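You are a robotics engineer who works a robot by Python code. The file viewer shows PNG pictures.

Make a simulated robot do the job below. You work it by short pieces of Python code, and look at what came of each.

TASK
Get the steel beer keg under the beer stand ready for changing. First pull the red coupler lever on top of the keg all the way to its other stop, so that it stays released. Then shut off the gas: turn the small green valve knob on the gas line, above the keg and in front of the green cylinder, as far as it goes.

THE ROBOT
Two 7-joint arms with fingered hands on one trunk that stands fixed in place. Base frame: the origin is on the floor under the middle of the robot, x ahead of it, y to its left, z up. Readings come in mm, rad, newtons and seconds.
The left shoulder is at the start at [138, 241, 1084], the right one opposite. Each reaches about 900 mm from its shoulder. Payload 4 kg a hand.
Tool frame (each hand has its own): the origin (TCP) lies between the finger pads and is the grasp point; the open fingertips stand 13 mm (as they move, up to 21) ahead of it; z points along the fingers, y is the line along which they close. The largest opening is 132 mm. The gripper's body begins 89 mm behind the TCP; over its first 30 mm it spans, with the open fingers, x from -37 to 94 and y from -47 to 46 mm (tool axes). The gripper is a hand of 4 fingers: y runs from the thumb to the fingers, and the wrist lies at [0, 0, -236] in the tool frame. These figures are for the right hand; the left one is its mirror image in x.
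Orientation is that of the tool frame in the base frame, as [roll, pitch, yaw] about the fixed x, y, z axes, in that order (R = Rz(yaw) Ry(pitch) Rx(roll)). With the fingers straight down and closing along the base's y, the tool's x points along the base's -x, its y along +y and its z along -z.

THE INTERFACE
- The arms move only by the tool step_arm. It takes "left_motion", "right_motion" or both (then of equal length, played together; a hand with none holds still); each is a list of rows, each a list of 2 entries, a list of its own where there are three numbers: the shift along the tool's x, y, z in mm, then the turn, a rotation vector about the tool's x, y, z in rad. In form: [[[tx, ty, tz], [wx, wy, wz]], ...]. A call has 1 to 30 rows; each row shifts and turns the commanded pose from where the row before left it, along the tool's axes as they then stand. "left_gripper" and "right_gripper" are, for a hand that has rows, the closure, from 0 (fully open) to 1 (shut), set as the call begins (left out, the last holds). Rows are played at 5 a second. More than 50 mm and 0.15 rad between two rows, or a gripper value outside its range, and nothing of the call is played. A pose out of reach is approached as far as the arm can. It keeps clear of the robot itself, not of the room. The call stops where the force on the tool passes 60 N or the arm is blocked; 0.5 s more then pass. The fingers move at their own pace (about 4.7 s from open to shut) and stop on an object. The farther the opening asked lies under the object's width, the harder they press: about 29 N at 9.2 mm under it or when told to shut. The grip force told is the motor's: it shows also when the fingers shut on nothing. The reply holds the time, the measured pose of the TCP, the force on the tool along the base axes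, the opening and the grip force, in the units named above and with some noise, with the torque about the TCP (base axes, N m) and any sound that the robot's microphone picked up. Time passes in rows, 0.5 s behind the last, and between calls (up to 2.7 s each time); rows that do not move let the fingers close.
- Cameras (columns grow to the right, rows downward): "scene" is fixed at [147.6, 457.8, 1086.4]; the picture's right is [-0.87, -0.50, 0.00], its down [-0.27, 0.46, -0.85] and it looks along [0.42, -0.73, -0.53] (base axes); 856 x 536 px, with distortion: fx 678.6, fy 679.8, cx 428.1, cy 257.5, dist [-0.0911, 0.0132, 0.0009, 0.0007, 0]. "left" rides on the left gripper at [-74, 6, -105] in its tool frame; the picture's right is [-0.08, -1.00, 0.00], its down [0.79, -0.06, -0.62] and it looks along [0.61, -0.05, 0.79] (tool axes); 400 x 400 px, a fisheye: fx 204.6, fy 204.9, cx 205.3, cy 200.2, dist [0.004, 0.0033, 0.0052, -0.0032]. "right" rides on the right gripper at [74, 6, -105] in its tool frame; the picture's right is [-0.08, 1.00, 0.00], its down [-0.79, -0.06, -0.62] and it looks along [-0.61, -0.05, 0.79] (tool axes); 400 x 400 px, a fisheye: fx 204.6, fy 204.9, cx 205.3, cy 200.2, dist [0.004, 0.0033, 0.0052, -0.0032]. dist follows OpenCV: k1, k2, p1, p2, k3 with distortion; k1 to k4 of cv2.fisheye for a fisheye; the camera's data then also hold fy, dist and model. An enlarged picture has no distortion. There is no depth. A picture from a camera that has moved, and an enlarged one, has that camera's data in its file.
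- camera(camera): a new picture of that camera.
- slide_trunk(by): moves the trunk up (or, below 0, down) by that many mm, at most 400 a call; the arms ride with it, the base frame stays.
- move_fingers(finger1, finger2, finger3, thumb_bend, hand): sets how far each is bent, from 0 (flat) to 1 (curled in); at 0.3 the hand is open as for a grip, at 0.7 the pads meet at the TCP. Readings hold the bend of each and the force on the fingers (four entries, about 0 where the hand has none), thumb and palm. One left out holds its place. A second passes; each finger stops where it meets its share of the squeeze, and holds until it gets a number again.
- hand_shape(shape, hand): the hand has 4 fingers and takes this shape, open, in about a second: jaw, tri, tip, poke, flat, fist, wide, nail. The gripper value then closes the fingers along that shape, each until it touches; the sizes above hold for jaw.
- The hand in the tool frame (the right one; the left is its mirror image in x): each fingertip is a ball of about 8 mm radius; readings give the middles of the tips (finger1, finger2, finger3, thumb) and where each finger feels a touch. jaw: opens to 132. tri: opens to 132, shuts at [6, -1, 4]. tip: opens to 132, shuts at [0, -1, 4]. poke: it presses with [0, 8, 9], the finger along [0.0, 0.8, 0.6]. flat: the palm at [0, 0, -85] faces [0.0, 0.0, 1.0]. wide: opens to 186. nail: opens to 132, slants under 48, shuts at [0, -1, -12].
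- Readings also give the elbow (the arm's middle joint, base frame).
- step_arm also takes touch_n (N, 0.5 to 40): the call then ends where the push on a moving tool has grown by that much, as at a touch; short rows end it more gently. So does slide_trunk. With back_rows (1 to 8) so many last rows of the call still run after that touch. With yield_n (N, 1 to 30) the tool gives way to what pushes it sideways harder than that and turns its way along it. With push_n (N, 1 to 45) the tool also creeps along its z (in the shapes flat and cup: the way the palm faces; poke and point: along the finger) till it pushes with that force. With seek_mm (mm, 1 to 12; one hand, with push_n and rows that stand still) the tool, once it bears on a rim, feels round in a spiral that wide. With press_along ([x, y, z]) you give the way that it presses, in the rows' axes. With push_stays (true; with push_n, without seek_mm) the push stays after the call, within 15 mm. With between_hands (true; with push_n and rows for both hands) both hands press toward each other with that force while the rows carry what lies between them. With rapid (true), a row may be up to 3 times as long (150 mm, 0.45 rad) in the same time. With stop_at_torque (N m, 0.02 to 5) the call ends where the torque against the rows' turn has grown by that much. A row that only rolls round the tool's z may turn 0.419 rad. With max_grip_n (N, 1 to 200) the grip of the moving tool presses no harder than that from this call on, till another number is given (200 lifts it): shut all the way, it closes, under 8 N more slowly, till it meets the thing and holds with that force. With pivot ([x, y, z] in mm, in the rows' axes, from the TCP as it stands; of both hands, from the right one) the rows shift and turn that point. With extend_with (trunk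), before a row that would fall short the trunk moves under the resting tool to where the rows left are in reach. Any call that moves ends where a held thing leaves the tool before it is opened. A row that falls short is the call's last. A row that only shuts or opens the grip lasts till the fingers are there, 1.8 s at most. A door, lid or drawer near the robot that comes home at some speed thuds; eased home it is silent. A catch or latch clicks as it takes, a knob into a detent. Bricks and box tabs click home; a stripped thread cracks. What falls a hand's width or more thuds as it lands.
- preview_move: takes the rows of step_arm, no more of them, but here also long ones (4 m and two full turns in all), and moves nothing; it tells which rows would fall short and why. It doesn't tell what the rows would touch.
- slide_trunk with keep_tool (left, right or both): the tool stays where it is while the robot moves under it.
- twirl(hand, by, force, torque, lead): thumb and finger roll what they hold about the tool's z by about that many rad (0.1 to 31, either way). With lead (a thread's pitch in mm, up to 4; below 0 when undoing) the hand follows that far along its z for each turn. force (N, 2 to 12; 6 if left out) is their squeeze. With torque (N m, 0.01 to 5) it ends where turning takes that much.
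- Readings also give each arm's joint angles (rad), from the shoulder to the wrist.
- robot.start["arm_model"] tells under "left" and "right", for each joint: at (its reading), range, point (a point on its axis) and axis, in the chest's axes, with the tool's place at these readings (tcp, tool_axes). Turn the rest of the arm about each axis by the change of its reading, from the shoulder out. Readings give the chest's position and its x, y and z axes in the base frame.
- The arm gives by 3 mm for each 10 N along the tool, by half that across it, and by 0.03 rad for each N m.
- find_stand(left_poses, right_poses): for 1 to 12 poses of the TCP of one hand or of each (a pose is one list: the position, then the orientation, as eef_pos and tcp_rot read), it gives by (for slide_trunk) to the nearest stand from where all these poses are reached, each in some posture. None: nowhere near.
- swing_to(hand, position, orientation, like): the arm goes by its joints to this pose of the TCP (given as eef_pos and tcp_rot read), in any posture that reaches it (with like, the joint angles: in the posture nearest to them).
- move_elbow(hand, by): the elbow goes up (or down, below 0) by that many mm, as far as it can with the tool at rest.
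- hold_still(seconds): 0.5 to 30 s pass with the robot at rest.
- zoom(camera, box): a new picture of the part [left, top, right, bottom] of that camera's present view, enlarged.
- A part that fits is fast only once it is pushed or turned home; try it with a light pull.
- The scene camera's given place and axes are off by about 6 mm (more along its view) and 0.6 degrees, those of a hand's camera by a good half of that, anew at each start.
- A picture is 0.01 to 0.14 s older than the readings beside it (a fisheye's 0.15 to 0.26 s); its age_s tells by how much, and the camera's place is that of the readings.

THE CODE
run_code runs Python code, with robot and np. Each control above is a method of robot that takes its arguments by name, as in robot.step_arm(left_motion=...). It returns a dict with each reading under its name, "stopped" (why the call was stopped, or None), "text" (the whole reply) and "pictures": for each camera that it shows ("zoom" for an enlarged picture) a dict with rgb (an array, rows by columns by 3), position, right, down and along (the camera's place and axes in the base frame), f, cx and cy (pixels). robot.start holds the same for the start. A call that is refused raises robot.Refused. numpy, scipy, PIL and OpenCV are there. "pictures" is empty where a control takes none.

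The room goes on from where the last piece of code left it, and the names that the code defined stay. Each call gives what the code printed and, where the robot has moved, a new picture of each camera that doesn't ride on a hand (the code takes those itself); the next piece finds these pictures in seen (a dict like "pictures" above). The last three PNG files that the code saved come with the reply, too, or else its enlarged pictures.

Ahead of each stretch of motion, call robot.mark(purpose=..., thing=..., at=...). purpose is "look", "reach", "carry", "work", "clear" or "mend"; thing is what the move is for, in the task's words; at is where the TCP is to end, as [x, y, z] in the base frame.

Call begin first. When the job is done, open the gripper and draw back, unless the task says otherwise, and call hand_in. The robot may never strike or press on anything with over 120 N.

Request:
begin()

```text
The code runs in /workdir/runs/start0.
clock: 0.0
left_eef_pos: [437.6, 144.5, 820.2]
left_tcp_rot: [-3.141, 0.0, 3.141]
left_contact_force: [0.6, 1.2, -0.2]
left_wrist_torque: [0.02, -0.03, 0.0]
left_finger_gap: 132.0
left_grip_force: 0.1
left_shape: jaw
left_bend: [0.3, 0.3, 0.3, 0.3]
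left_finger forces: [0.0, 0.0, 0.0, 0.1, 0.0, 0.0]
left_fingertips: [[-23.0, 73.7, 5.3], [0.4, 74.5, 5.4], [23.8, 73.4, 4.4], [-0.4, -76.0, 4.1]]
left_joint angles: [2.733, 0.325, 0.571, 2.335, 1.881, 0.637, -0.124]
left_elbow: [382.0, 335.6, 1305.6]
right_eef_pos: [401.4, -223.5, 803.1]
right_tcp_rot: [-3.141, 0.0, -3.142]
right_contact_force: [0.2, 0.6, 0.7]
right_wrist_torque: [0.0, 0.01, 0.0]
right_finger_gap: 131.8
right_grip_force: 0.0
right_shape: jaw
right_bend: [0.3, 0.3, 0.3, 0.3]
right_finger forces: [0.1, 0.0, 0.0, 0.1, 0.0, 0.1]
right_fingertips: [[22.1, 74.3, 4.9], [-0.1, 73.5, 4.6], [-23.4, 73.1, 5.1], [0.1, -74.7, 4.1]]
right_joint angles: [2.901, 0.087, 0.106, 2.498, -1.131, -0.145, -0.405]
right_elbow: [352.7, -269.6, 1354.2]
trunk travel left (down, up): [-102.0, 249.0]
chest position: [119.3, -0.3, 1090.6]
chest axes: [[0.9395, 0.0, -0.3425], [0.0, 1.0, 0.0], [0.3425, 0.0, 0.9395]]
at 0 s; pictures: scene
```

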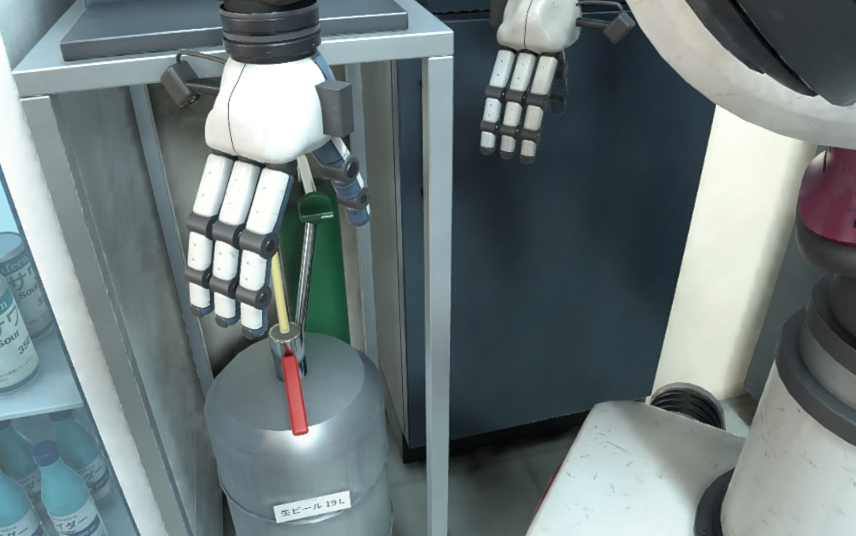

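```python
from PIL import Image
import json
def save(p,name,scale=1):
    im=Image.fromarray(p['rgb'].astype(np.uint8))
    if scale!=1: im=im.resize((int(im.width*scale),int(im.height*scale)),Image.LANCZOS)
    im.save(name)
S0=robot.camera(camera='scene')['pictures']['scene']
L0=robot.camera(camera='left')['pictures']['left']
R0=robot.camera(camera='right')['pictures']['right']
Z0=robot.zoom(camera='scene',box=[200,150,400,450])['pictures']['zoom']
save(L0,'l0.png',2);save(R0,'r0.png',2);save(Z0,'z0.png')
for p in (S0,L0,R0,Z0): print({k:v for k,v in p.items() if k!='rgb'},p['rgb'].shape)
print(robot.start['arm_model'])
print(robot.start.keys())
```

```text
{'position': array([ 147.6,  457.8, 1086.4]), 'right': array([-0.8661, -0.5   ,  0.    ]), 'down': array([-0.2669,  0.4623, -0.8456]), 'along': array([ 0.4228, -0.7323, -0.5338]), 'f': 678.6, 'cx': 428.1, 'cy': 257.5, 'fy': 679.8, 'dist': array([-0.0911,  0.0132,  0.0009,  0.0007,  0.    ]), 'model': 'radial', 'age_s': 0.089} (536, 856, 3)
{'position': array([512.1, 149.1, 926.1]), 'right': array([ 0.0776, -0.997 ,  0.    ]), 'down': array([-0.7852, -0.0611,  0.6162]), 'along': array([-0.6144, -0.0478, -0.7876]), 'f': 204.6, 'cx': 205.3, 'cy': 200.2, 'fy': 204.9, 'dist': array([ 0.004 ,  0.0033,  0.0052, -0.0032]), 'model': 'fisheye', 'age_s': 0.241} (400, 400, 3)
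{'position': array([ 327.6, -217.5,  908. ]), 'right': array([ 7.820e-02,  9.969e-01, -2.000e-04]), 'down': array([ 0.7846, -0.0614,  0.6169]), 'along': array([ 0.615 , -0.0483, -0.787 ]), 'f': 204.6, 'cx': 205.3, 'cy': 200.2, 'fy': 204.9, 'dist': array([ 0.004 ,  0.0033,  0.0052, -0.0032]), 'model': 'fisheye', 'age_s': 0.219} (400, 400, 3)
{'position': array([ 147.6,  457.8, 1086.4]), 'right': array([-0.8661, -0.5   ,  0.    ]), 'down': array([-0.2669,  0.4623, -0.8456]), 'along': array([ 0.4228, -0.7323, -0.5338]), 'f': 1196.2, 'cx': 657.4, 'cy': 191.9, 'age_s': 0.089} (537, 856, 3)
{'left': {'at': [2.73249, 0.32393, 0.57072, 2.33577, 1.88094, 0.63652, -0.12462], 'range': [[-1.15192, 2.96706], [-0.40143, 2.56563], [-2.56563, 2.56563], [0.03491, 2.51327], [-2.86234, 2.86234], [-2.00713, 2.00713], [-3.00197, 3.00197]], 'point': [[20.0, 170.2, 0.0], [20.0, 241.2, 0.0], [58.8, 274.0, 89.5], [175.0, 334.9, 293.1], [236.0, 271.3, 234.5], [310.3, 144.2, 77.2], [329.2, 144.2, 25.6]], 'axis': [[0.0, -1.0, 0.0], [-0.9175, 0.0, 0.3978], [-0.3771, -0.3184, -0.8697], [0.3891, 0.7977, -0.4607], [-0.3452, 0.59, 0.7299], [0.9321, 0.1245, 0.3402], [-0.3429, 0.0003, 0.9394]], 'slides': [False, False, False, False, False, False, False], 'tcp': [391.4, 144.1, -144.8], 'tool_axes': [[-0.9394, -0.0001, -0.3429], [0.0, 1.0, -0.0003], [0.3429, -0.0003, -0.9394]]}, 'right': {'at': [2.90126, 0.08674, 0.10577, 2.49757, -1.13045, -0.14416, -0.40439], 'range': [[-1.15192, 2.96706], [-0.40143, 2.56563], [-2.56563, 2.56563], [0.03491, 2.51327], [-2.86234, 2.86234], [-2.00713, 2.00713], [-3.00197, 3.00197]], 'point': [[20.0, -170.2, 0.0], [20.0, -241.2, 0.0], [44.4, -250.1, 99.6], [130.9, -267.7, 325.1], [198.4, -253.3, 245.0], [282.8, -224.8, 48.8], [301.6, -224.8, -2.9]], 'axis': [[0.0, -1.0, 0.0],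 [0.9712, 0.0, -0.2381], [0.2372, -0.0866, 0.9676], [-0.082, 0.9907, 0.1088], [0.3915, 0.1324, -0.9106], [0.864, -0.3932, 0.3143], [0.342, 0.0003, -0.9397]], 'slides': [False, False, False, False, False, False, False], 'tcp': [363.6, -224.7, -173.3], 'tool_axes': [[-0.9397, -0.0003, -0.342], [-0.0004, 1.0, 0.0002], [0.342, 0.0003, -0.9397]]}}
dict_keys(['stopped', 'text', 'clock', 'left_eef_pos', 'left_tcp_rot', 'left_contact_force', 'left_wrist_torque', 'left_finger_gap', 'left_grip_force', 'left_shape', 'left_bend', 'left_finger forces', 'left_fingertips', 'left_joint angles', 'left_elbow', 'right_eef_pos', 'right_tcp_rot', 'right_contact_force', 'right_wrist_torque', 'right_finger_gap', 'right_grip_force', 'right_shape', 'right_bend', 'right_finger forces', 'right_fingertips', 'right_joint angles', 'right_elbow', 'trunk travel left (down, up)', 'chest position', 'chest axes', 'pictures', 'arm_model'])
at 0 s; pictures: l0.png, r0.png, z0.png
```

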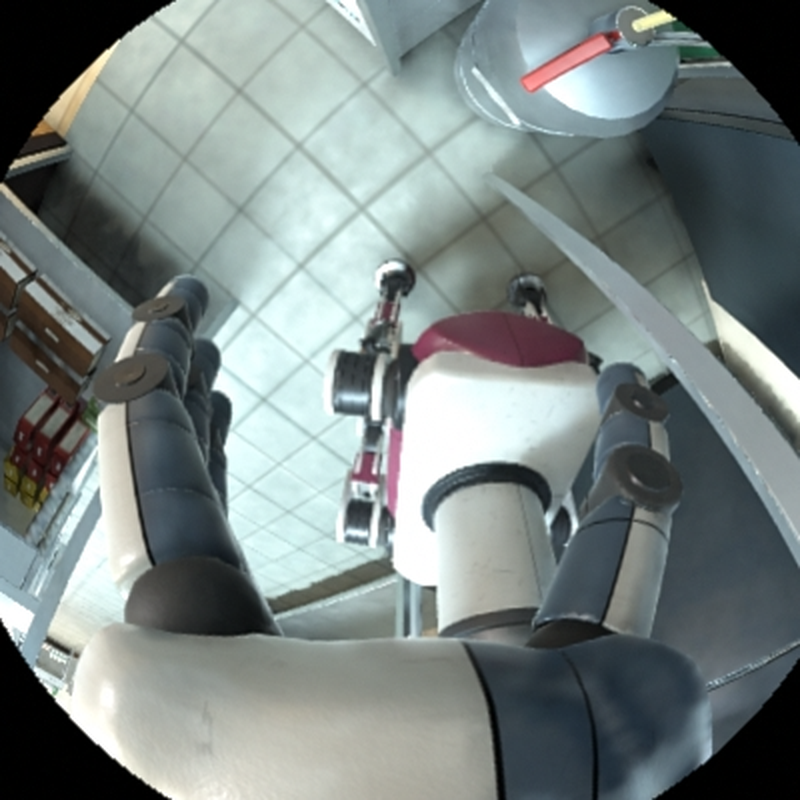

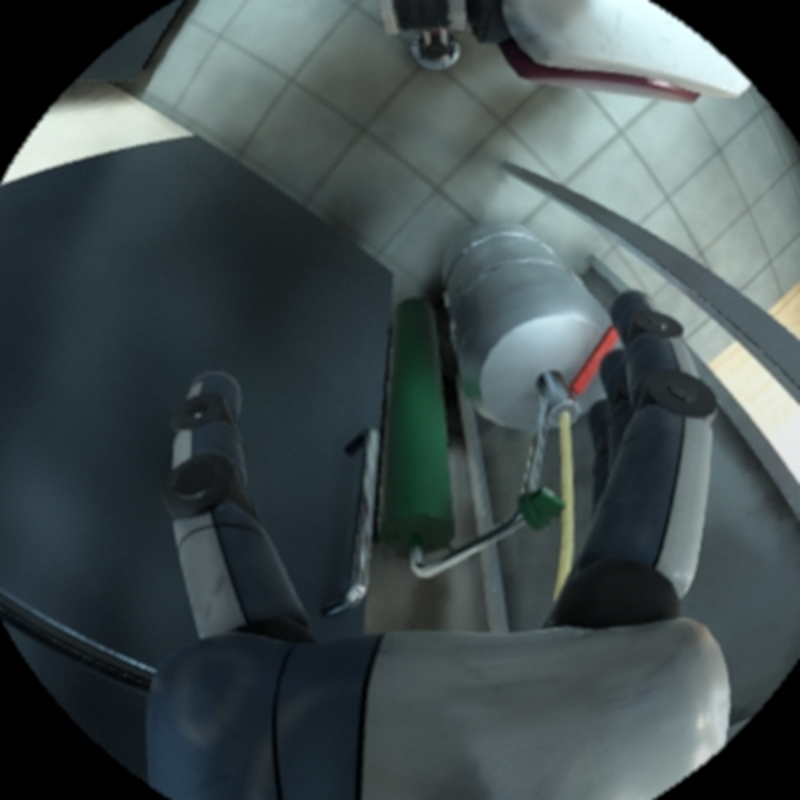

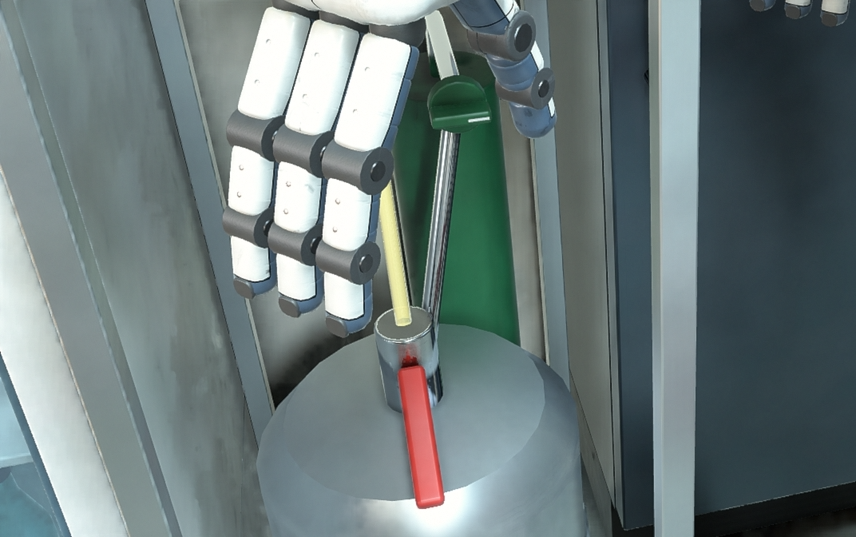

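```python
Z1=robot.zoom(camera='scene',box=[220,310,380,450])['pictures']['zoom']
Z2=robot.zoom(camera='scene',box=[260,160,380,250])['pictures']['zoom']
Z3=robot.zoom(camera='right',box=[220,130,340,290])['pictures']['zoom']
save(Z1,'z1.png');save(Z2,'z2.png');save(Z3,'z3.png',2)
for p in (Z1,Z2,Z3): print({k:v for k,v in p.items() if k!='rgb'},p['rgb'].shape)
```

```text
{'position': array([ 147.6,  457.8, 1086.4]), 'right': array([-0.8661, -0.5   ,  0.    ]), 'down': array([-0.2669,  0.4623, -0.8456]), 'along': array([ 0.4228, -0.7323, -0.5338]), 'f': 2552.3, 'cx': 916.1, 'cy': -197.5, 'age_s': 0.089} (537, 856, 3)
{'position': array([ 147.6,  457.8, 1086.4]), 'right': array([-0.8661, -0.5   ,  0.    ]), 'down': array([-0.2669,  0.4623, -0.8456]), 'along': array([ 0.4228, -0.7323, -0.5338]), 'f': 4018.0, 'cx': 1072.2, 'cy': 581.1, 'age_s': 0.089} (537, 856, 3)
{'position': array([ 327.6, -217.5,  908. ]), 'right': array([ 7.820e-02,  9.969e-01, -2.000e-04]), 'down': array([ 0.7846, -0.0614,  0.6169]), 'along': array([ 0.615 , -0.0483, -0.787 ]), 'f': 409.4, 'cx': 14.0, 'cy': 172.0, 'age_s': 0.219} (400, 400, 3)
at 0 s; pictures: z1.png, z2.png, z3.png
```

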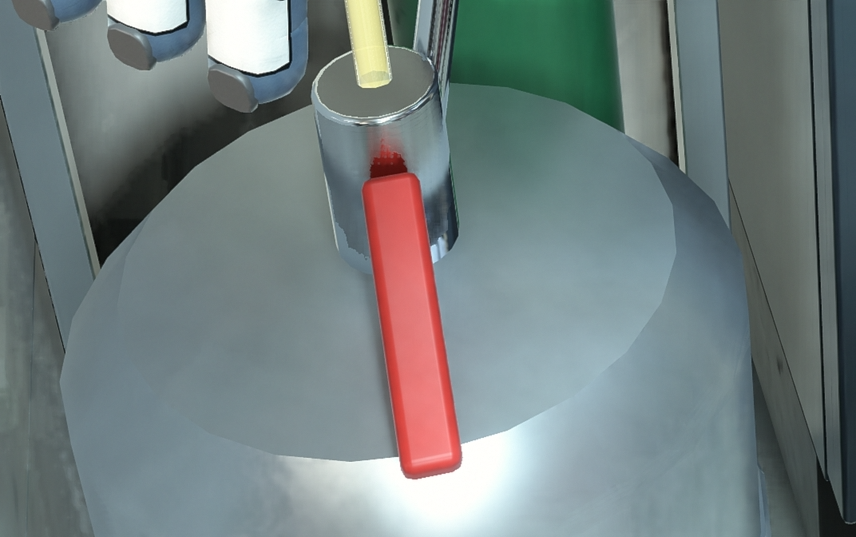

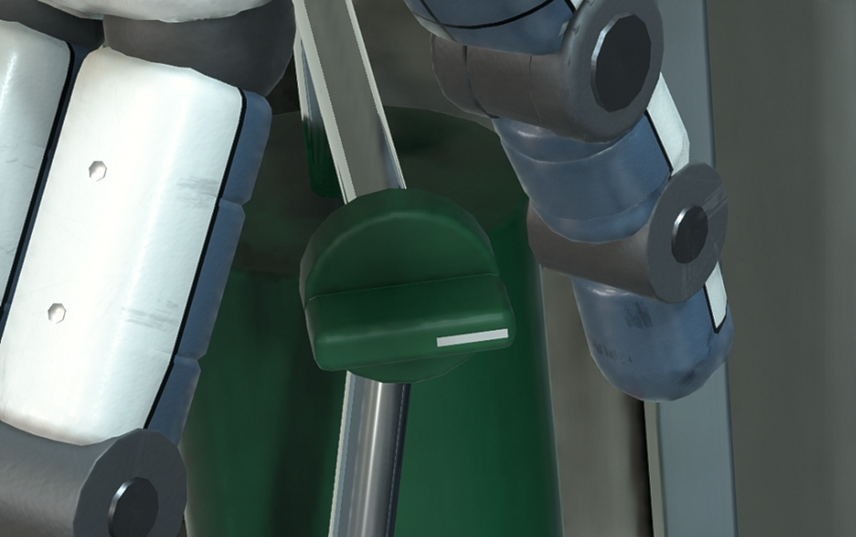

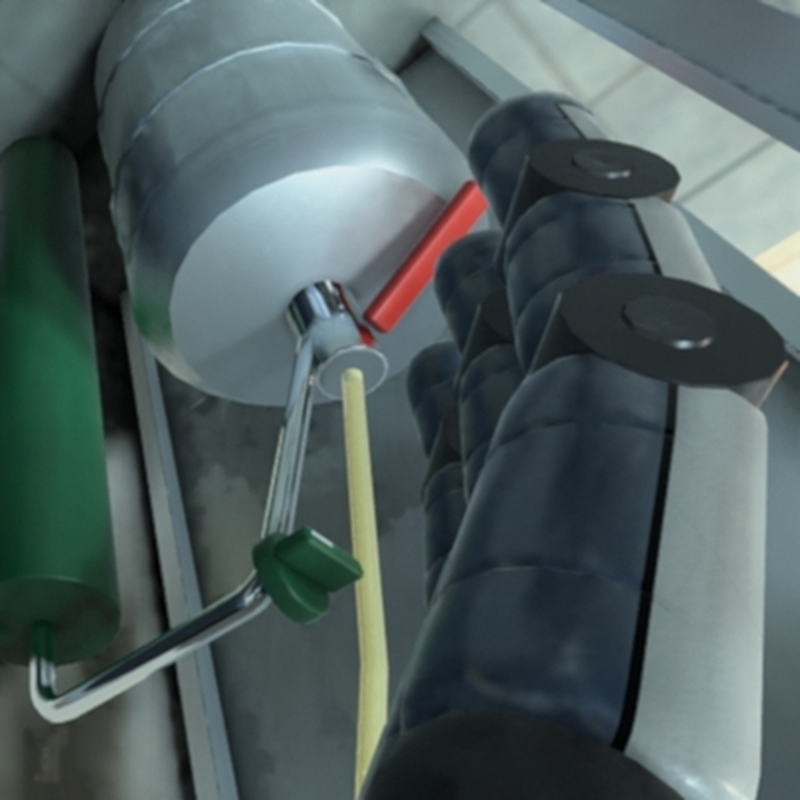

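```python
Z4=robot.zoom(camera='left',box=[250,0,350,70])['pictures']['zoom']
Z5=robot.zoom(camera='right',box=[245,225,300,280])['pictures']['zoom']
save(Z4,'z4.png',2);save(Z5,'z5.png',2);save(S0,'s0.png',2)
for p in (Z4,Z5): print({k:v for k,v in p.items() if k!='rgb'},p['rgb'].shape)
```

```text
{'position': array([512.1, 149.1, 926.1]), 'right': array([ 0.0776, -0.997 ,  0.    ]), 'down': array([-0.7852, -0.0611,  0.6162]), 'along': array([-0.6144, -0.0478, -0.7876]), 'f': 211.9, 'cx': -54.7, 'cy': 454.3, 'age_s': 0.241} (400, 400, 3)
{'position': array([ 327.6, -217.5,  908. ]), 'right': array([ 7.820e-02,  9.969e-01, -2.000e-04]), 'down': array([ 0.7846, -0.0614,  0.6169]), 'along': array([ 0.615 , -0.0483, -0.787 ]), 'f': 1212.6, 'cx': -239.6, 'cy': -144.0, 'age_s': 0.219} (400, 400, 3)
at 0 s; pictures: z4.png, z5.png, s0.png
```

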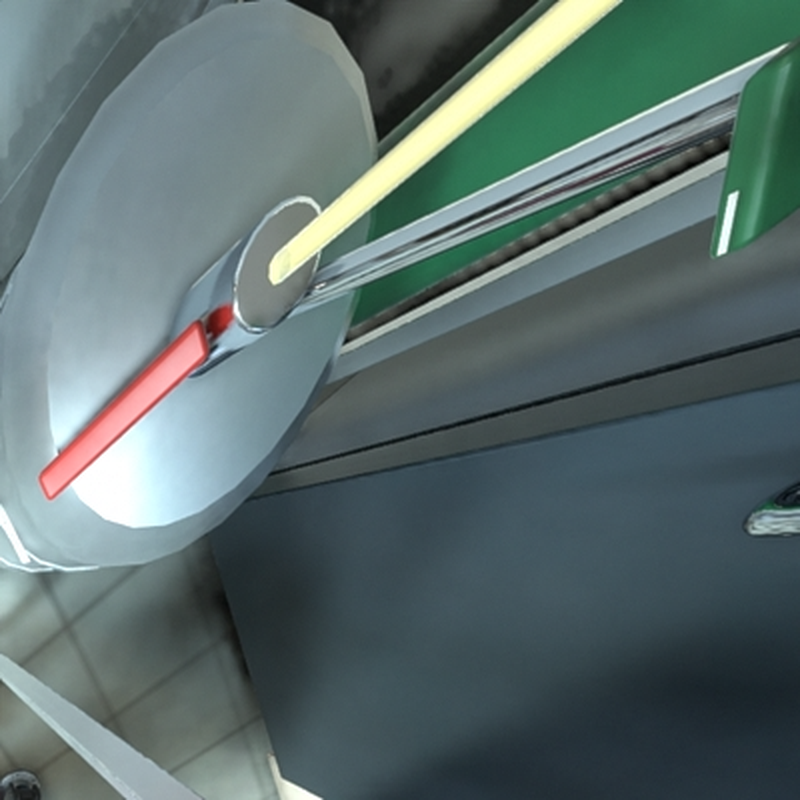

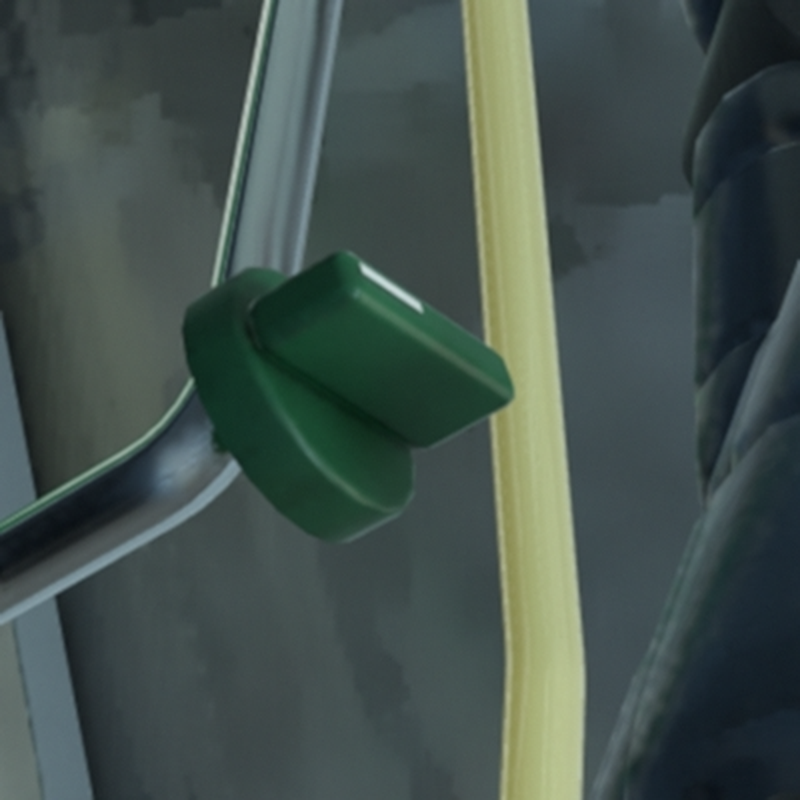

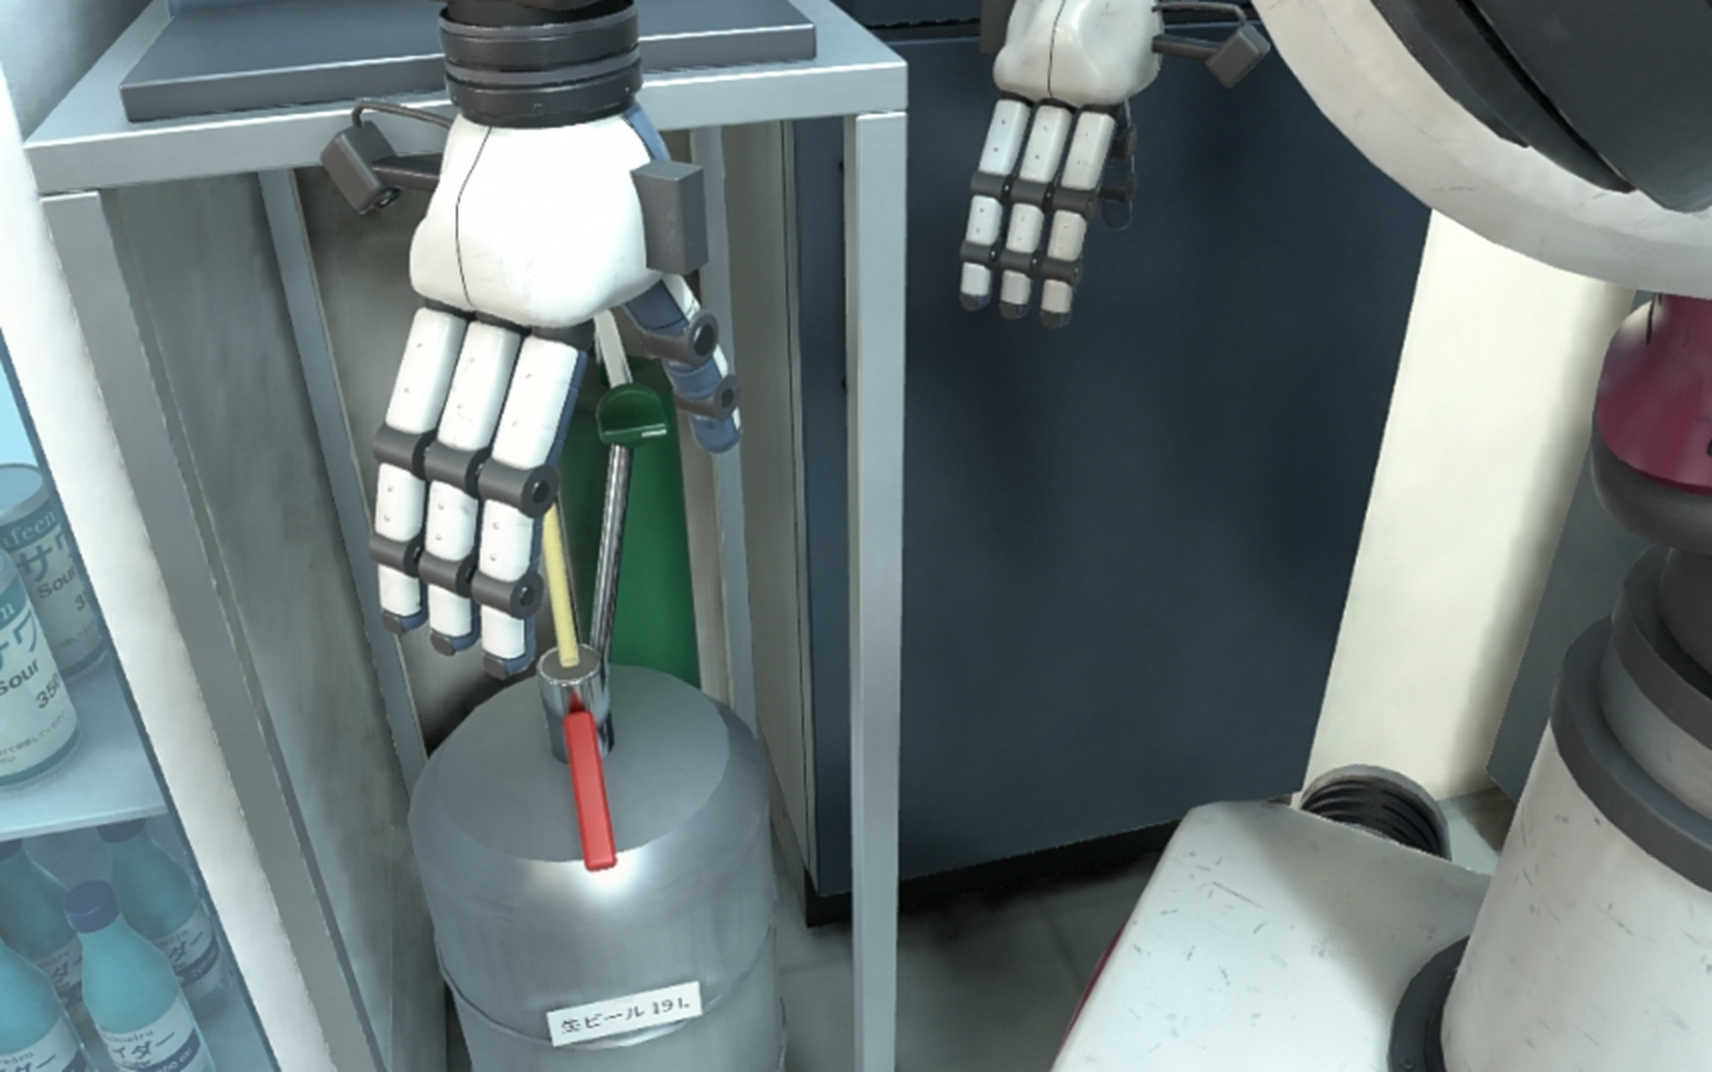

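```python
import cv2
from scipy.spatial.transform import Rotation as Rot
np.set_printoptions(precision=3,suppress=True,linewidth=160)
def ray(p,u,v):
    K=np.array([[p['f'],0,p['cx']],[0,p.get('fy',p['f']),p['cy']],[0,0,1.]])
    pt=np.array([[[u,v]]],float)
    m=p.get('model')
    if m=='fisheye':
        x=(u-K[0,2])/K[0,0];y=(v-K[1,2])/K[1,1];td=np.hypot(x,y);k=p['dist'];t=td
        for _ in range(30):
            t=td/(1+k[0]*t**2+k[1]*t**4+k[2]*t**6+k[3]*t**8)
        d=np.array([x/td*np.sin(t),y/td*np.sin(t),np.cos(t)])
    else:
        if m=='radial': x,y=cv2.undistortPoints(pt,K,np.array(p['dist']))[0,0]
        else: x=(u-K[0,2])/K[0,0];y=(v-K[1,2])/K[1,1]
        d=np.array([x,y,1.])
    d=d[0]*np.array(p['right'])+d[1]*np.array(p['down'])+d[2]*np.array(p['along'])
    return np.array(p['position'],float),d/np.linalg.norm(d)
def proj(p,X):
    X=np.array(X,float)-p['position']
    c=np.array([X@p['right'],X@p['down'],X@p['along']])
    m=p.get('model');fy=p.get('fy',p['f'])
    if m=='fisheye':
        r=np.hypot(c[0],c[1]);t=np.arctan2(r,c[2]);k=p['dist']
        td=t*(1+k[0]*t**2+k[1]*t**4+k[2]*t**6+k[3]*t**8)
        x,y=c[0]/r*td,c[1]/r*td
    else:
        x,y=c[0]/c[2],c[1]/c[2]
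        if m=='radial':
            k1,k2,p1,p2,k3=p['dist'];r2=x*x+y*y;s=1+k1*r2+k2*r2**2+k3*r2**3
            x,y=x*s+2*p1*x*y+p2*(r2+2*x*x),y*s+p1*(r2+2*y*y)+2*p2*x*y
    return np.array([x*p['f']+p['cx'],y*fy+p['cy']])
def tri(*obs):
    A=np.zeros((3,3));b=np.zeros(3);rs=[ray(*o) for o in obs]
    for o,d in rs:
        M=np.eye(3)-np.outer(d,d);A+=M;b+=M@o
    X=np.linalg.solve(A,b)
    return X,[round(float(np.linalg.norm(np.cross(X-o,d))),1) for o,d in rs]
def atz(p,u,v,z):
    o,d=ray(p,u,v);return o+d*(z-o[2])/d[2]
print('hose foot',tri((Z1,375,80),(Z3,352/2,378/2),(Z4,280/2,267/2)))
print('lever root top',tri((Z1,391,179),(Z3,378/2,324/2),(Z4,203/2,338/2)))
print('lever tip top',tri((Z1,432,464),(Z4,46/2,488/2)))
print('lever tip top (L0)',tri((Z1,432,464),(L0,526/2,84/2)))
print('lever tip R corner',tri((Z1,460,461),(Z4,51/2,498/2),(Z3,474/2,184/2)))
print('mark outer',tri((Z2,507,333),(Z5,362/2,265/2),(Z4,722/2,254/2)))
print('mark inner',tri((Z2,437,342),(Z5,422/2,309/2),(Z4,734/2,192/2)))
print('rib far top corner',tri((Z2,317,350),(Z5,512/2,390/2)))
print('rib near top corner',tri((Z2,511,323),(Z5,352/2,285/2)))
print('rib far base corner',tri((Z2,307,299),(Z5,420/2,447/2)))
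print('rib near base corner',tri((Z2,497,273),(Z5,258/2,347/2)))
print('leg foot',tri((L0,490/2,176/2),(R0,503/2,163/2)), atz(L0,245,88,0),atz(R0,251,81,0))
print('leg foot left',atz(L0,396/2,74/2,0),atz(R0,590/2,257/2,0),atz(Z3,436/2,18/2,0))
```

```text
hose foot (array([658.32 , -49.625, 535.11 ]), [1.7, 1.2, 0.9])
lever root top (array([638.528, -30.681, 512.181]), [1.5, 0.5, 1.6])
lever tip top (array([575.014,  32.165, 465.878]), [1.1, 1.1])
lever tip top (L0) (array([576.885,  31.754, 464.008]), [2.2, 2.2])
lever tip R corner (array([569.506,  27.249, 467.87 ]), [3.1, 1.0, 2.3])
mark outer (array([ 616.299, -118.507,  682.721]), [1.4, 1.6, 0.9])
mark inner (array([ 626.879, -108.321,  682.588]), [1.4, 1.4, 1.0])
rib far top corner (array([644.597, -92.599, 684.103]), [0.8, 0.8])
rib near top corner (array([ 615.857, -120.476,  685.303]), [0.6, 0.6])
rib far base corner (array([ 656.527, -105.006,  686.164]), [1.7, 1.7])
rib near base corner (array([ 628.05 , -132.888,  687.249]), [1.5, 1.5])
leg foot (array([418.014, -29.437,   0.649]), [5.3, 5.3]) [422.76  -31.823   0.   ] [411.035 -29.186   0.   ]
leg foot left [629.703 188.156   0.   ] [633.516 192.355   0.   ] [627.932 198.283   0.   ]
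at 0 s; pictures: none, as the robot has not moved
```

```python
O=np.array([658.3,-49.6,0]);a=np.radians(135.2)
N=np.array([np.cos(a),np.sin(a),0]);Sx=np.array([np.sin(a),-np.cos(a),0]);U=np.array([0,0,1.])
def loc(X): X=np.array(X)-O;return np.array([X@N,X@Sx,X[2]])
def W(n,s,z): return O+n*N+s*Sx+z*U
def atn(p,u,v,n):
    o,d=ray(p,u,v);return loc(o+d*((n-(o-O)@N)/(d@N)))
def ats(p,u,v,s):
    o,d=ray(p,u,v);return loc(o+d*((s-(o-O)@Sx)/(d@Sx)))
for n in (190,205):
  for nm,u,v in [('top R',906,62),('top R under',906,110),('top L',26,145),('top L under',40,194),('legR in top',858,116),('legR out',905,116),('legL in',100,194),('legL out',42,198),('legR low in',862,1060),('legR low out',896,1060)]:
    print(n,nm,atn(S0,u/2,v/2,n))
print('cabinet foot',loc(atz(S0,808/2,925/2,0)),loc(atz(R0,392/2,272/2,0)))
print('cab corner',loc(tri((S0,818/2,893/2),(R0,392/2,272/2))[0]))
print('hose',[ats(Z3,u/2,v/2,0) for u,v in [(352,378),(362,530),(374,670),(368,780)]])
print('hose S',[atn(Z0,u,v,0) for u,v in [(402,320),(386,200)]])
print('hose L',[ats(Z4,u/2,v/2,0) for u,v in [(280,267),(590,0)]],[atn(Z4,u/2,v/2,0) for u,v in [(280,267),(590,0)]])
print('lever corners',[loc(atz(Z1,u,v,z)) for u,v,z in [(363,185,510),(419,178,510),(400,466,464),(462,458,464)]])
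print('lever side in R',[ats(Z3,u/2,v/2,-9) for u,v in [(365,317),(377,326),(472,182),(484,190)]])
print('keg top',loc(tri((Z1,397,240),(Z3,318/2,312/2))[0]))
for X in ([616.299,-118.507,682.721],[626.879,-108.321,682.588],[644.597,-92.599,684.103],[615.857,-120.476,685.303],[656.527,-105.006,686.164],[628.05,-132.888,687.249],[638.528,-30.681,512.181],[575.014,32.165,465.878]): print(loc(X))
print(loc(robot.start['left_eef_pos']),loc(robot.start['right_eef_pos']),loc([138,241,1084]))
Z6=robot.zoom(camera='right',box=[265,155,320,215])['pictures']['zoom']
Z7=robot.zoom(camera='right',box=[200,230,340,340])['pictures']['zoom']
Z8=robot.zoom(camera='left',box=[255,5,325,55])['pictures']['zoom']
save(Z6,'z6.png',2);save(Z7,'z7.png',2);save(Z8,'z8.png',2)
```

```text
190 top R [ 190.    -164.536  951.808]
190 top R under [ 190.    -164.904  932.239]
190 top L [190.    166.86  949.058]
190 top L under [190.    167.034 930.626]
190 legR in top [ 190.    -144.515  931.249]
190 legR out [ 190.    -164.521  929.779]
190 legL in [190.    146.272 928.172]
190 legL out [190.    166.756 929.059]
190 legR low in [ 190.    -147.61   318.594]
190 legR low out [ 190.    -170.949  310.03 ]
205 top R [ 205.    -159.873  955.618]
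205 top R under [ 205.    -160.231  936.603]
205 top L [205.    162.142 952.946]
205 top L under [205.    162.311 935.035]
205 legR in top [ 205.    -140.42   935.641]
205 legR out [ 205.    -159.859  934.213]
205 legL in [205.    142.137 932.651]
205 legL out [205.    162.041 933.512]
205 legR low in [ 205.    -143.426  340.328]
205 legR low out [ 205.    -166.104  332.007]
cabinet foot [-199.035 -198.419    0.   ] [-165.546 -169.825    0.   ]
cab corner [-127.425 -194.113  124.609]
hose [array([ -0.398,   0.   , 536.56 ]), array([-29.845,   0.   , 632.11 ]), array([-49.784,  -0.   , 701.643]), array([-69.662,  -0.   , 744.355])]
hose S [array([ -0.   ,  -0.401, 536.132]), array([  0.   ,  -1.3  , 640.987])]
hose L [array([ -5.463,   0.   , 526.177]), array([-35.75,  -0.  , 623.88])] [array([  0.   ,   0.832, 534.944]), array([ -0.   ,   4.857, 662.536])]
lever corners [array([ 25.604,   7.522, 510.   ]), array([ 26.959, -11.332, 510.   ]), array([112.789,   8.301, 464.   ]), array([114.588, -11.464, 464.   ])]
lever side in R [array([ 25.462,  -9.   , 509.961]), array([ 28.99 ,  -9.   , 522.589]), array([115.917,  -9.   , 469.674]), array([117.633,  -9.   , 482.239])]
keg top [ -1.01    0.633 463.146]
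[-18.752 -78.49  682.721]
[-19.081 -63.807 682.588]
[-20.575 -40.166 684.103]
[-19.825 -80.198 685.303]
[-37.783 -40.564 686.164]
[-37.223 -80.414 687.249]
[ 27.361  -0.508 512.181]
[116.712  -0.668 465.878]
[293.372 -17.785 820.2  ] [  59.753 -304.415  803.1  ] [ 573.956 -160.42  1084.   ]
at 0 s; pictures: z6.png, z7.png, z8.png
```

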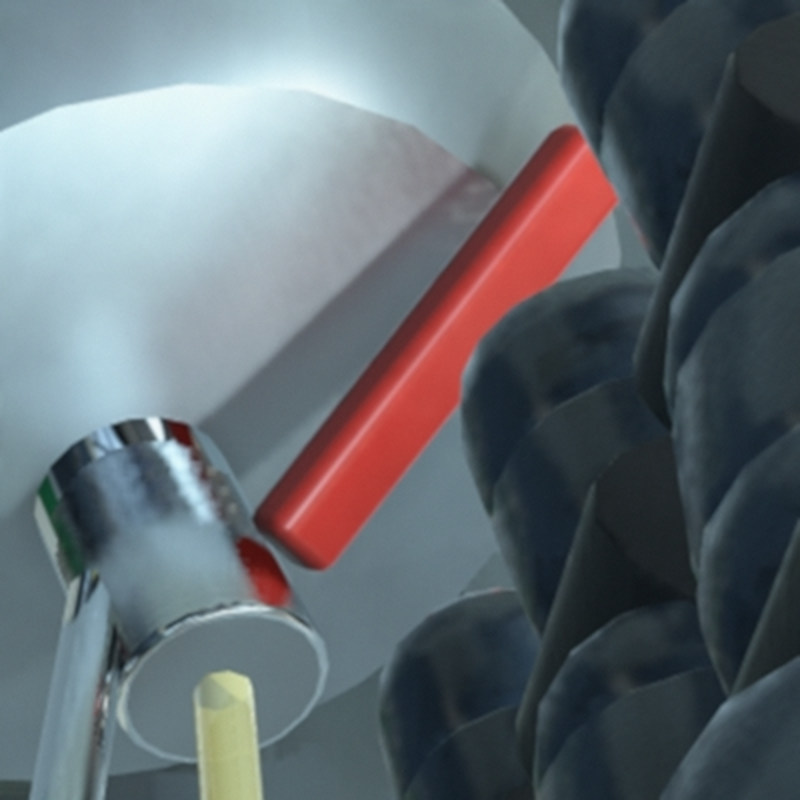

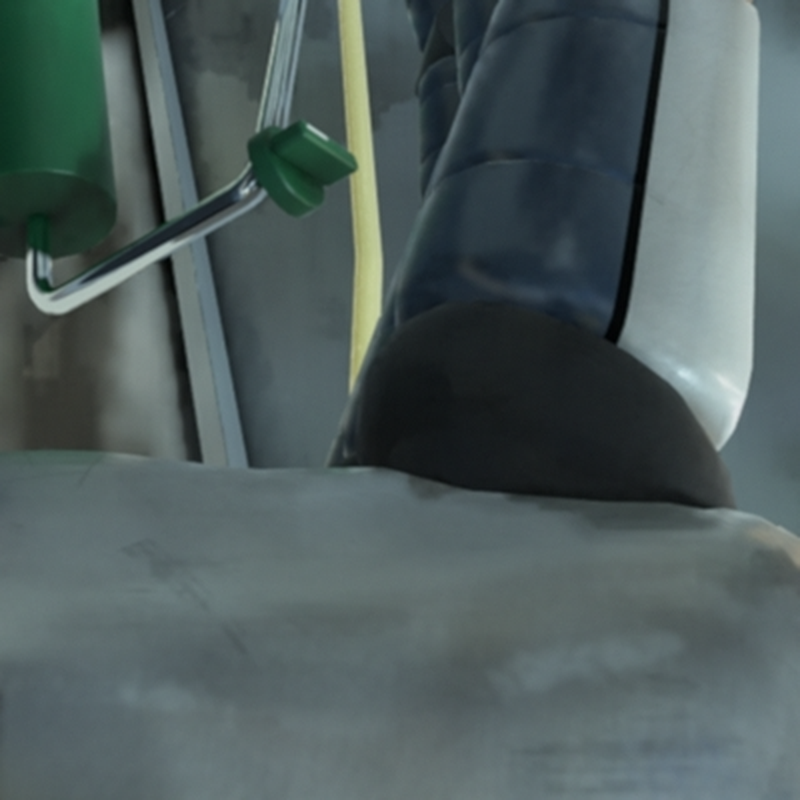

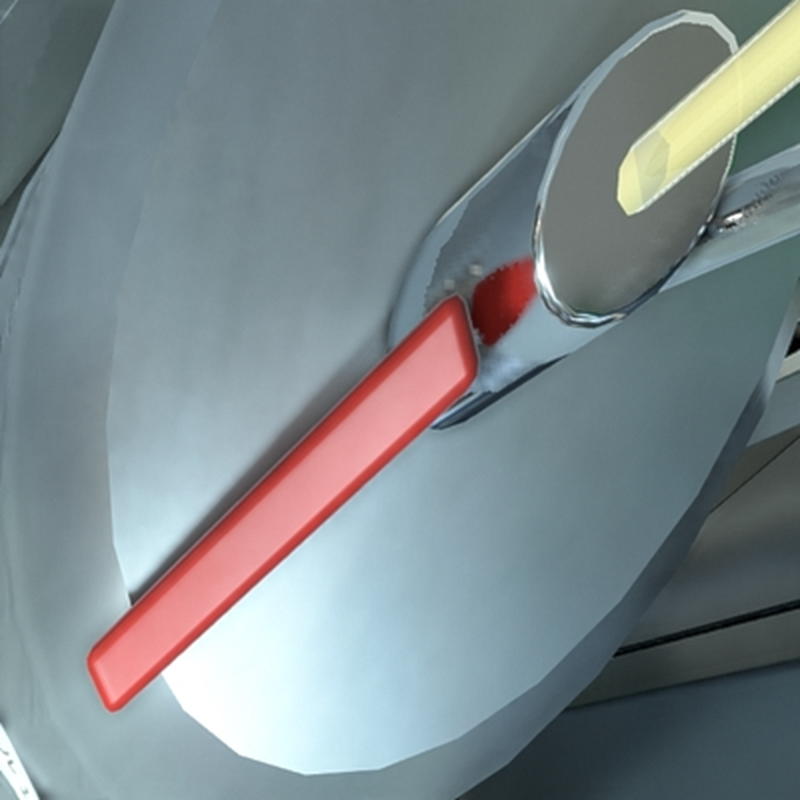

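```python
from scipy.optimize import least_squares
rim=[(Z1,350,461),(Z1,272,455),(Z1,508,430),(Z1,577,396),(Z1,628,351),(Z1,662,300),(Z1,676,250),(Z1,672,205),(Z1,650,162),(Z1,567,102),(Z1,510,88),(Z1,205,437),(Z1,120,260),
     (Z6,185/2,84/2),(Z6,282/2,88/2),(Z6,388/2,116/2),(Z6,40/2,108/2),(Z3,170/2,305/2),(Z3,180/2,268/2),(Z3,200/2,235/2),(Z3,240/2,200/2),(Z3,180/2,345/2),
     (Z8,310/2,773/2),(Z8,240/2,753/2),(Z8,393/2,770/2),(Z8,468/2,748/2),(Z8,187/2,715/2),(Z4,50/2,390/2)]
for cams in ([Z1],[Z6,Z3],[Z8,Z4],[Z1,Z6,Z3,Z8,Z4]):
    rr=[r for r in rim if any(r[0] is c for c in cams)]
    f=lambda x:[np.hypot(*(loc(atz(*r,x[0]))[:2]))-x[1] for r in rr]
    s=least_squares(f,[460,100]);print(s.x,np.std(s.fun))
f=lambda x:[np.hypot(*(loc(atz(*r,x[0]))[:2]-x[2:]))-x[1] for r in rim]
s=least_squares(f,[460,100,0,0]);print(s.x,np.std(s.fun))
for nm,ob in [('root R top',((Z1,413,179),(Z6,289/2,528/2),(Z8,470/2,372/2))),('root L top',((Z1,368,186),(Z6,323/2,563/2),(Z8,455/2,303/2))),
  ('tip R top',((Z1,456,459),(Z6,580/2,140/2),(Z8,112/2,703/2))),('tip L top',((Z1,407,465),(Z8,93/2,664/2)))]:
    X,e=tri(*ob);print(nm,loc(X),e)
print(robot.preview_move.__doc__)
```

```text
[454.184 100.845] 0.8212903719328247
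[451.229  95.996] 0.6694059098702819
[462.805  99.91 ] 0.9613080773688387
[454.714  99.341] 1.9707010037372417
[456.015  98.974   1.621  -0.297] 1.85032316157681
root R top [ 28.858  -7.134 512.844] [2.3, 0.7, 1.8]
root L top [ 27.67    7.426 511.744] [1.7, 0.5, 1.5]
tip R top [117.16   -6.846 468.15 ] [2.8, 1.8, 1.5]
tip L top [118.095   6.668 469.142] [0.7, 0.7]
None
at 0 s; pictures: none, as the robot has not moved
```

```python
from scipy.spatial.transform import Slerp
def Rtool(pitch_deg,roll_deg=0):
    p=np.radians(pitch_deg)
    z=-N*np.cos(p)-U*np.sin(p);y=Sx;x=np.cross(y,z)
    return Rot.from_matrix(np.c_[x,y,z])*Rot.from_rotvec([0,0,np.radians(roll_deg)])
def rows_from(p0,R0_,poses):
    rows=[];p,R=np.array(p0,float),R0_
    for q,Q in poses:
        rows.append([list(map(float,R.inv().apply(q-p))),list(map(float,(R.inv()*Q).as_rotvec()))]);p,R=q,Q
    return rows
def ease(n): 
    t=np.arange(1,n+1)/n;return 0.5*t+0.5*(3*t*t-2*t**3)
def bez(P,t):
    P=[np.array(p,float) for p in P]
    while len(P)>1:P=[a*(1-t)+b*t for a,b in zip(P,P[1:])]
    return P[0]
def boxd(p,lo,hi):
    return np.linalg.norm(np.maximum(0,np.maximum(np.array(lo)-p,p-np.array(hi))))
boxes={'top':([-260,-167,928],[192,167,955]),'legR':([168,-168,0],[192,-144,930]),'legL':([-260,144,0],[192,168,930])}
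hp=np.array([[x,y,z] for x in(-100,45) for y in(-25,25) for z in(-90,-140)]+[[x,y,z] for x in(-40,40) for y,z in((111,-10),(-47,-100),(47,-100),(-45,-236),(45,-236))]+[[0,-85,5]],float)
def clear(poses,pts=hp):
    return {k:round(min(boxd(loc(q+Q.apply(h)),*b) for q,Q in poses for h in pts)) for k,b in boxes.items()}
def lim(rows): return max(np.linalg.norm(r[0]) for r in rows),max(np.linalg.norm(r[1]) for r in rows)
cp=np.array(robot.start['left_eef_pos']);cR=Rot.from_euler('xyz',robot.start['left_tcp_rot'])
PIT=28
Rg=Rtool(PIT);G=W(108,0,470);pre=G-45*Rg.apply([0,0,1])
sl=Slerp([0,1],Rot.concatenate([cR,Rg]))
poses=[(bez([cp,W(265,-5,590),pre],t),sl(t)) for t in ease(16)]
rows=rows_from(cp,cR,poses)
print(pre,loc(pre),clear(poses),lim(rows))
print(robot.preview_move(left_motion=rows)['text'])
e=lambda p,R:list(map(float,p))+list(map(float,R.as_euler('xyz')))
print(robot.find_stand(left_poses=[e(G,Rg),e(W(80,0,580),Rg),e(W(-28,-60,681),Rtool(0,-90)),e(W(-28,-60,681),Rtool(0,0)),e(W(-28,-60,681),Rtool(0,90)),e(W(-28,-60,681),Rtool(0,180))])['text'])
more=[(G,Rg),(W(90,0,570),Rg),(W(150,0,610),Rg),(W(60,-60,681),Rtool(0,-90)),(W(-28,-60,681),Rtool(0,-90)),(W(-28,-60,681),Rtool(0,0)),(W(-28,-60,681),Rtool(0,90))]
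print(robot.preview_move(left_motion=rows_from(cp,cR,poses+more))['text'])
```

```text
[553.473  54.497 491.126] [147.733  -0.    491.126] {'top': 15, 'legR': 58, 'legL': 32} (np.float64(29.127997409997988), np.float64(0.10212679044565903))
every row is in reach
left fingertips at the last pose, as now bent (base frame): [[616.0, 96.0, 510.0], [608.0, 104.0, 489.0], [601.0, 111.0, 469.0], [502.0, -2.0, 490.0]]
solution.py:74: UserWarning: Gimbal lock detected. Setting third angle to zero since it is not possible to uniquely determine all angles.
by: -100.0
every row is in reach
left fingertips at the last pose, as now bent (base frame): [[623.0, -132.0, 755.0], [639.0, -116.0, 756.0], [655.0, -99.0, 756.0], [638.0, -115.0, 606.0]]
at 0 s; pictures: scene
```

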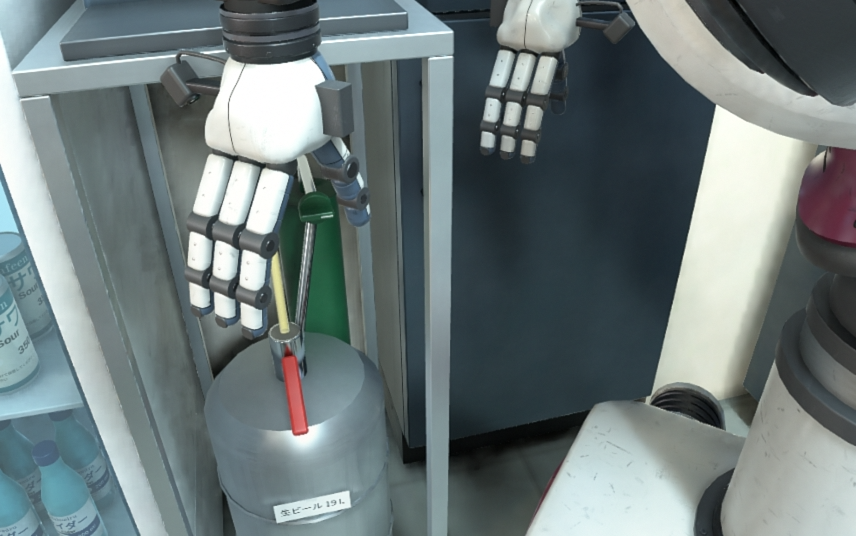

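```python
AM=robot.start['arm_model']['left']
CH=np.array(robot.start['chest position']);CA=np.array(robot.start['chest axes']).T
def fk(q):
    R=np.eye(3);t=np.zeros(3);pts=[]
    for i in range(7):
        p=np.array(AM['point'][i]);ax=np.array(AM['axis'][i]);ax=ax/np.linalg.norm(ax)
        pts.append(CH+CA@(R@p+t))
        Ri=Rot.from_rotvec(ax*(q[i]-AM['at'][i])).as_matrix()
        t=R@(p-Ri@p)+t;R=R@Ri
    return CH+CA@(R@np.array(AM['tcp'])+t),Rot.from_matrix(CA@R@np.array(AM['tool_axes']).T),pts
rg=np.array(AM['range'])
def ik(p,R,q0):
    f=lambda q:np.r_[(fk(q)[0]-p)/100,(fk(q)[1].inv()*R).as_rotvec(),0.02*(q-q0)]
    s=least_squares(f,np.clip(q0,rg[:,0]+1e-3,rg[:,1]-1e-3),bounds=(rg[:,0],rg[:,1]));return s.x,np.linalg.norm(s.fun[:6])
q=np.array(robot.start['left_joint angles']);print(fk(q)[0],fk(q)[2][3])
poses=[(bez([cp,W(300,-8,610),pre],t),sl(t)) for t in ease(16)]
print(clear(poses),clear([(cp,cR)]))
for i,(p,R) in enumerate(poses+more):
    q,er=ik(p,R,q)
    if i%4==3 or i>15: print(i,q,round(er,3),'elbow',loc(fk(q)[2][3]).round(),'wrist',loc(fk(q)[2][5]).round())
print(robot.find_stand(left_poses=[e(G,Rg),e(W(80,0,580),Rg),e(W(-28,-60,681),Rtool(1,-89)),e(W(-28,-60,681),Rtool(1,1)),e(W(-28,-60,681),Rtool(1,89))])['text'])
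```

```text
[437.996 143.768 820.842] [ 383.915  334.947 1306.087]
{'top': 17, 'legR': 57, 'legL': 32} {'top': 14, 'legR': 78, 'legL': 88}
3 [2.423 0.423 0.545 2.418 0.924 0.708 0.435] 0.0 elbow [ 455.  135. 1215.] wrist [340. -30. 969.]
7 [1.922 0.554 0.563 2.253 0.071 0.91  0.541] 0.0 elbow [ 478.  170. 1059.] wrist [381. -34. 834.]
11 [ 1.548  0.513  0.642  1.815 -0.59   0.846  0.693] 0.0 elbow [484. 144. 949.] wrist [383. -20. 696.]
15 [ 1.345  0.366  0.683  1.357 -1.04   0.825  0.998] 0.0 elbow [462.  98. 886.] wrist [356.   0. 602.]
16 [ 1.293  0.254  0.706  1.151 -1.063  0.756  1.1  ] 0.0 elbow [437.  70. 867.] wrist [317.   0. 581.]
17 [ 1.564  0.337  0.679  1.554 -0.807  0.788  0.865] 0.001 elbow [428. 120. 946.] wrist [299.   0. 681.]
18 [ 1.66   0.488  0.611  1.83  -0.815  0.882  0.772] 0.0 elbow [468. 150. 979.] wrist [359.   0. 721.]
19 [ 1.376  0.389  0.938  1.622 -1.197  1.072  2.384] 0.001 elbow [458. 106. 899.] wrist [296. -60. 681.]
20 [ 1.387  0.203  1.004  1.353 -1.142  0.953  2.481] 0.0 elbow [402.  72. 896.] wrist [208. -60. 681.]
21 [ 1.548  0.062  0.698  1.352 -0.938  1.151  1.046] 0.001 elbow [354.  61. 937.] wrist [208. -60. 681.]
22 [ 1.685 -0.179  0.335  1.353 -0.652  1.365 -0.306] 0.001 elbow [297.  15. 977.] wrist [208. -60. 681.]
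by: -100.0
at 0 s; pictures: scene
```

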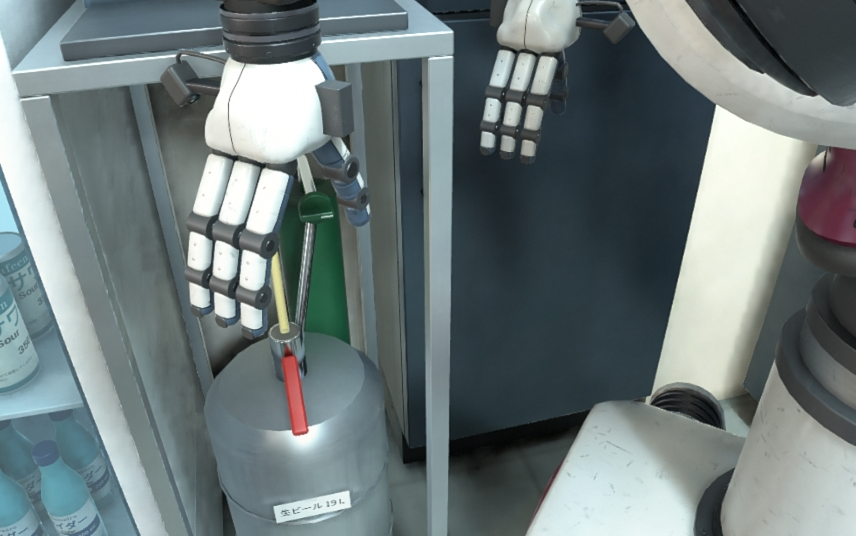

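```python
robot.mark(purpose='reach',thing='red coupler lever',at=list(map(float,G)))
r=robot.hand_shape(shape='tip',hand='left')
def go(poses,**kw):
    global cp,cR,r
    rows=rows_from(cp,cR,poses)
    r=robot.step_arm(left_motion=rows,**kw)
    cp,cR=poses[-1]
    show(r);return r
def show(r):
    R=Rot.from_euler('xyz',r['left_tcp_rot'])
    print('stopped',r['stopped'],'| loc',loc(r['left_eef_pos']),'cmd',loc(cp),'rot err',(cR.inv()*R).as_rotvec())
    F=np.array(r['left_contact_force']);T=np.array(r['left_wrist_torque'])
    print(' F nsz',np.array([F@N,F@Sx,F[2]]),'T',np.array([T@N,T@Sx,T[2]]),'elbow',loc(r['left_elbow']))
    print('\n'.join(l for l in r['text'].split('\n') if not l.startswith('right_')))
go(poses,left_gripper=0.55)
L1=robot.camera(camera='left')['pictures']['left'];save(L1,'l1.png',2)
Za=robot.zoom(camera='left',box=[130,110,280,290])['pictures']['zoom'];save(Za,'za.png',2)
Zb=robot.zoom(camera='scene',box=[220,340,400,500])['pictures']['zoom'];save(Zb,'zb.png')
```

```text
stopped None | loc [148.352   0.094 491.6  ] cmd [147.733  -0.    491.126] rot err [-0.004  0.002 -0.001]
 F nsz [ 1.343  0.217 -0.9  ] T [-0.     0.028  0.02 ] elbow [455.044  96.058 886.9  ]
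clock: 4.7
left_eef_pos: [553.1, 55.0, 491.6]
left_tcp_rot: [3.14, 1.08, 2.362]
left_contact_force: [-0.8, 1.1, -0.9]
left_wrist_torque: [0.02, 0.02, 0.02]
left_finger_gap: 59.2
left_grip_force: 0.1
left_shape: tip
left_bend: [0.02, 0.52, 0.02, 0.52]
left_finger forces: [0.0, 0.0, 0.1, 0.0, 0.0, 0.0]
left_fingertips: [[-23.1, 101.5, -11.6], [-0.1, 38.0, 4.6], [22.8, 100.9, -11.3], [0.0, -38.4, 3.5]]
left_joint angles: [1.361, 0.342, 0.641, 1.358, -1.014, 0.85, 1.014]
left_elbow: [403.1, 339.2, 886.9]
left joints allow a turn about the tool's z of: [3.665, -2.269]
trunk travel left (down, up): [-102.0, 249.0]
chest position: [119.2, -0.3, 1090.7]
chest axes: [[0.9396, 0.0, -0.3423], [0.0, 1.0, 0.0], [0.3423, 0.0, 0.9396]]
at 5 s; pictures: scene, l1.png, za.png, zb.png
```

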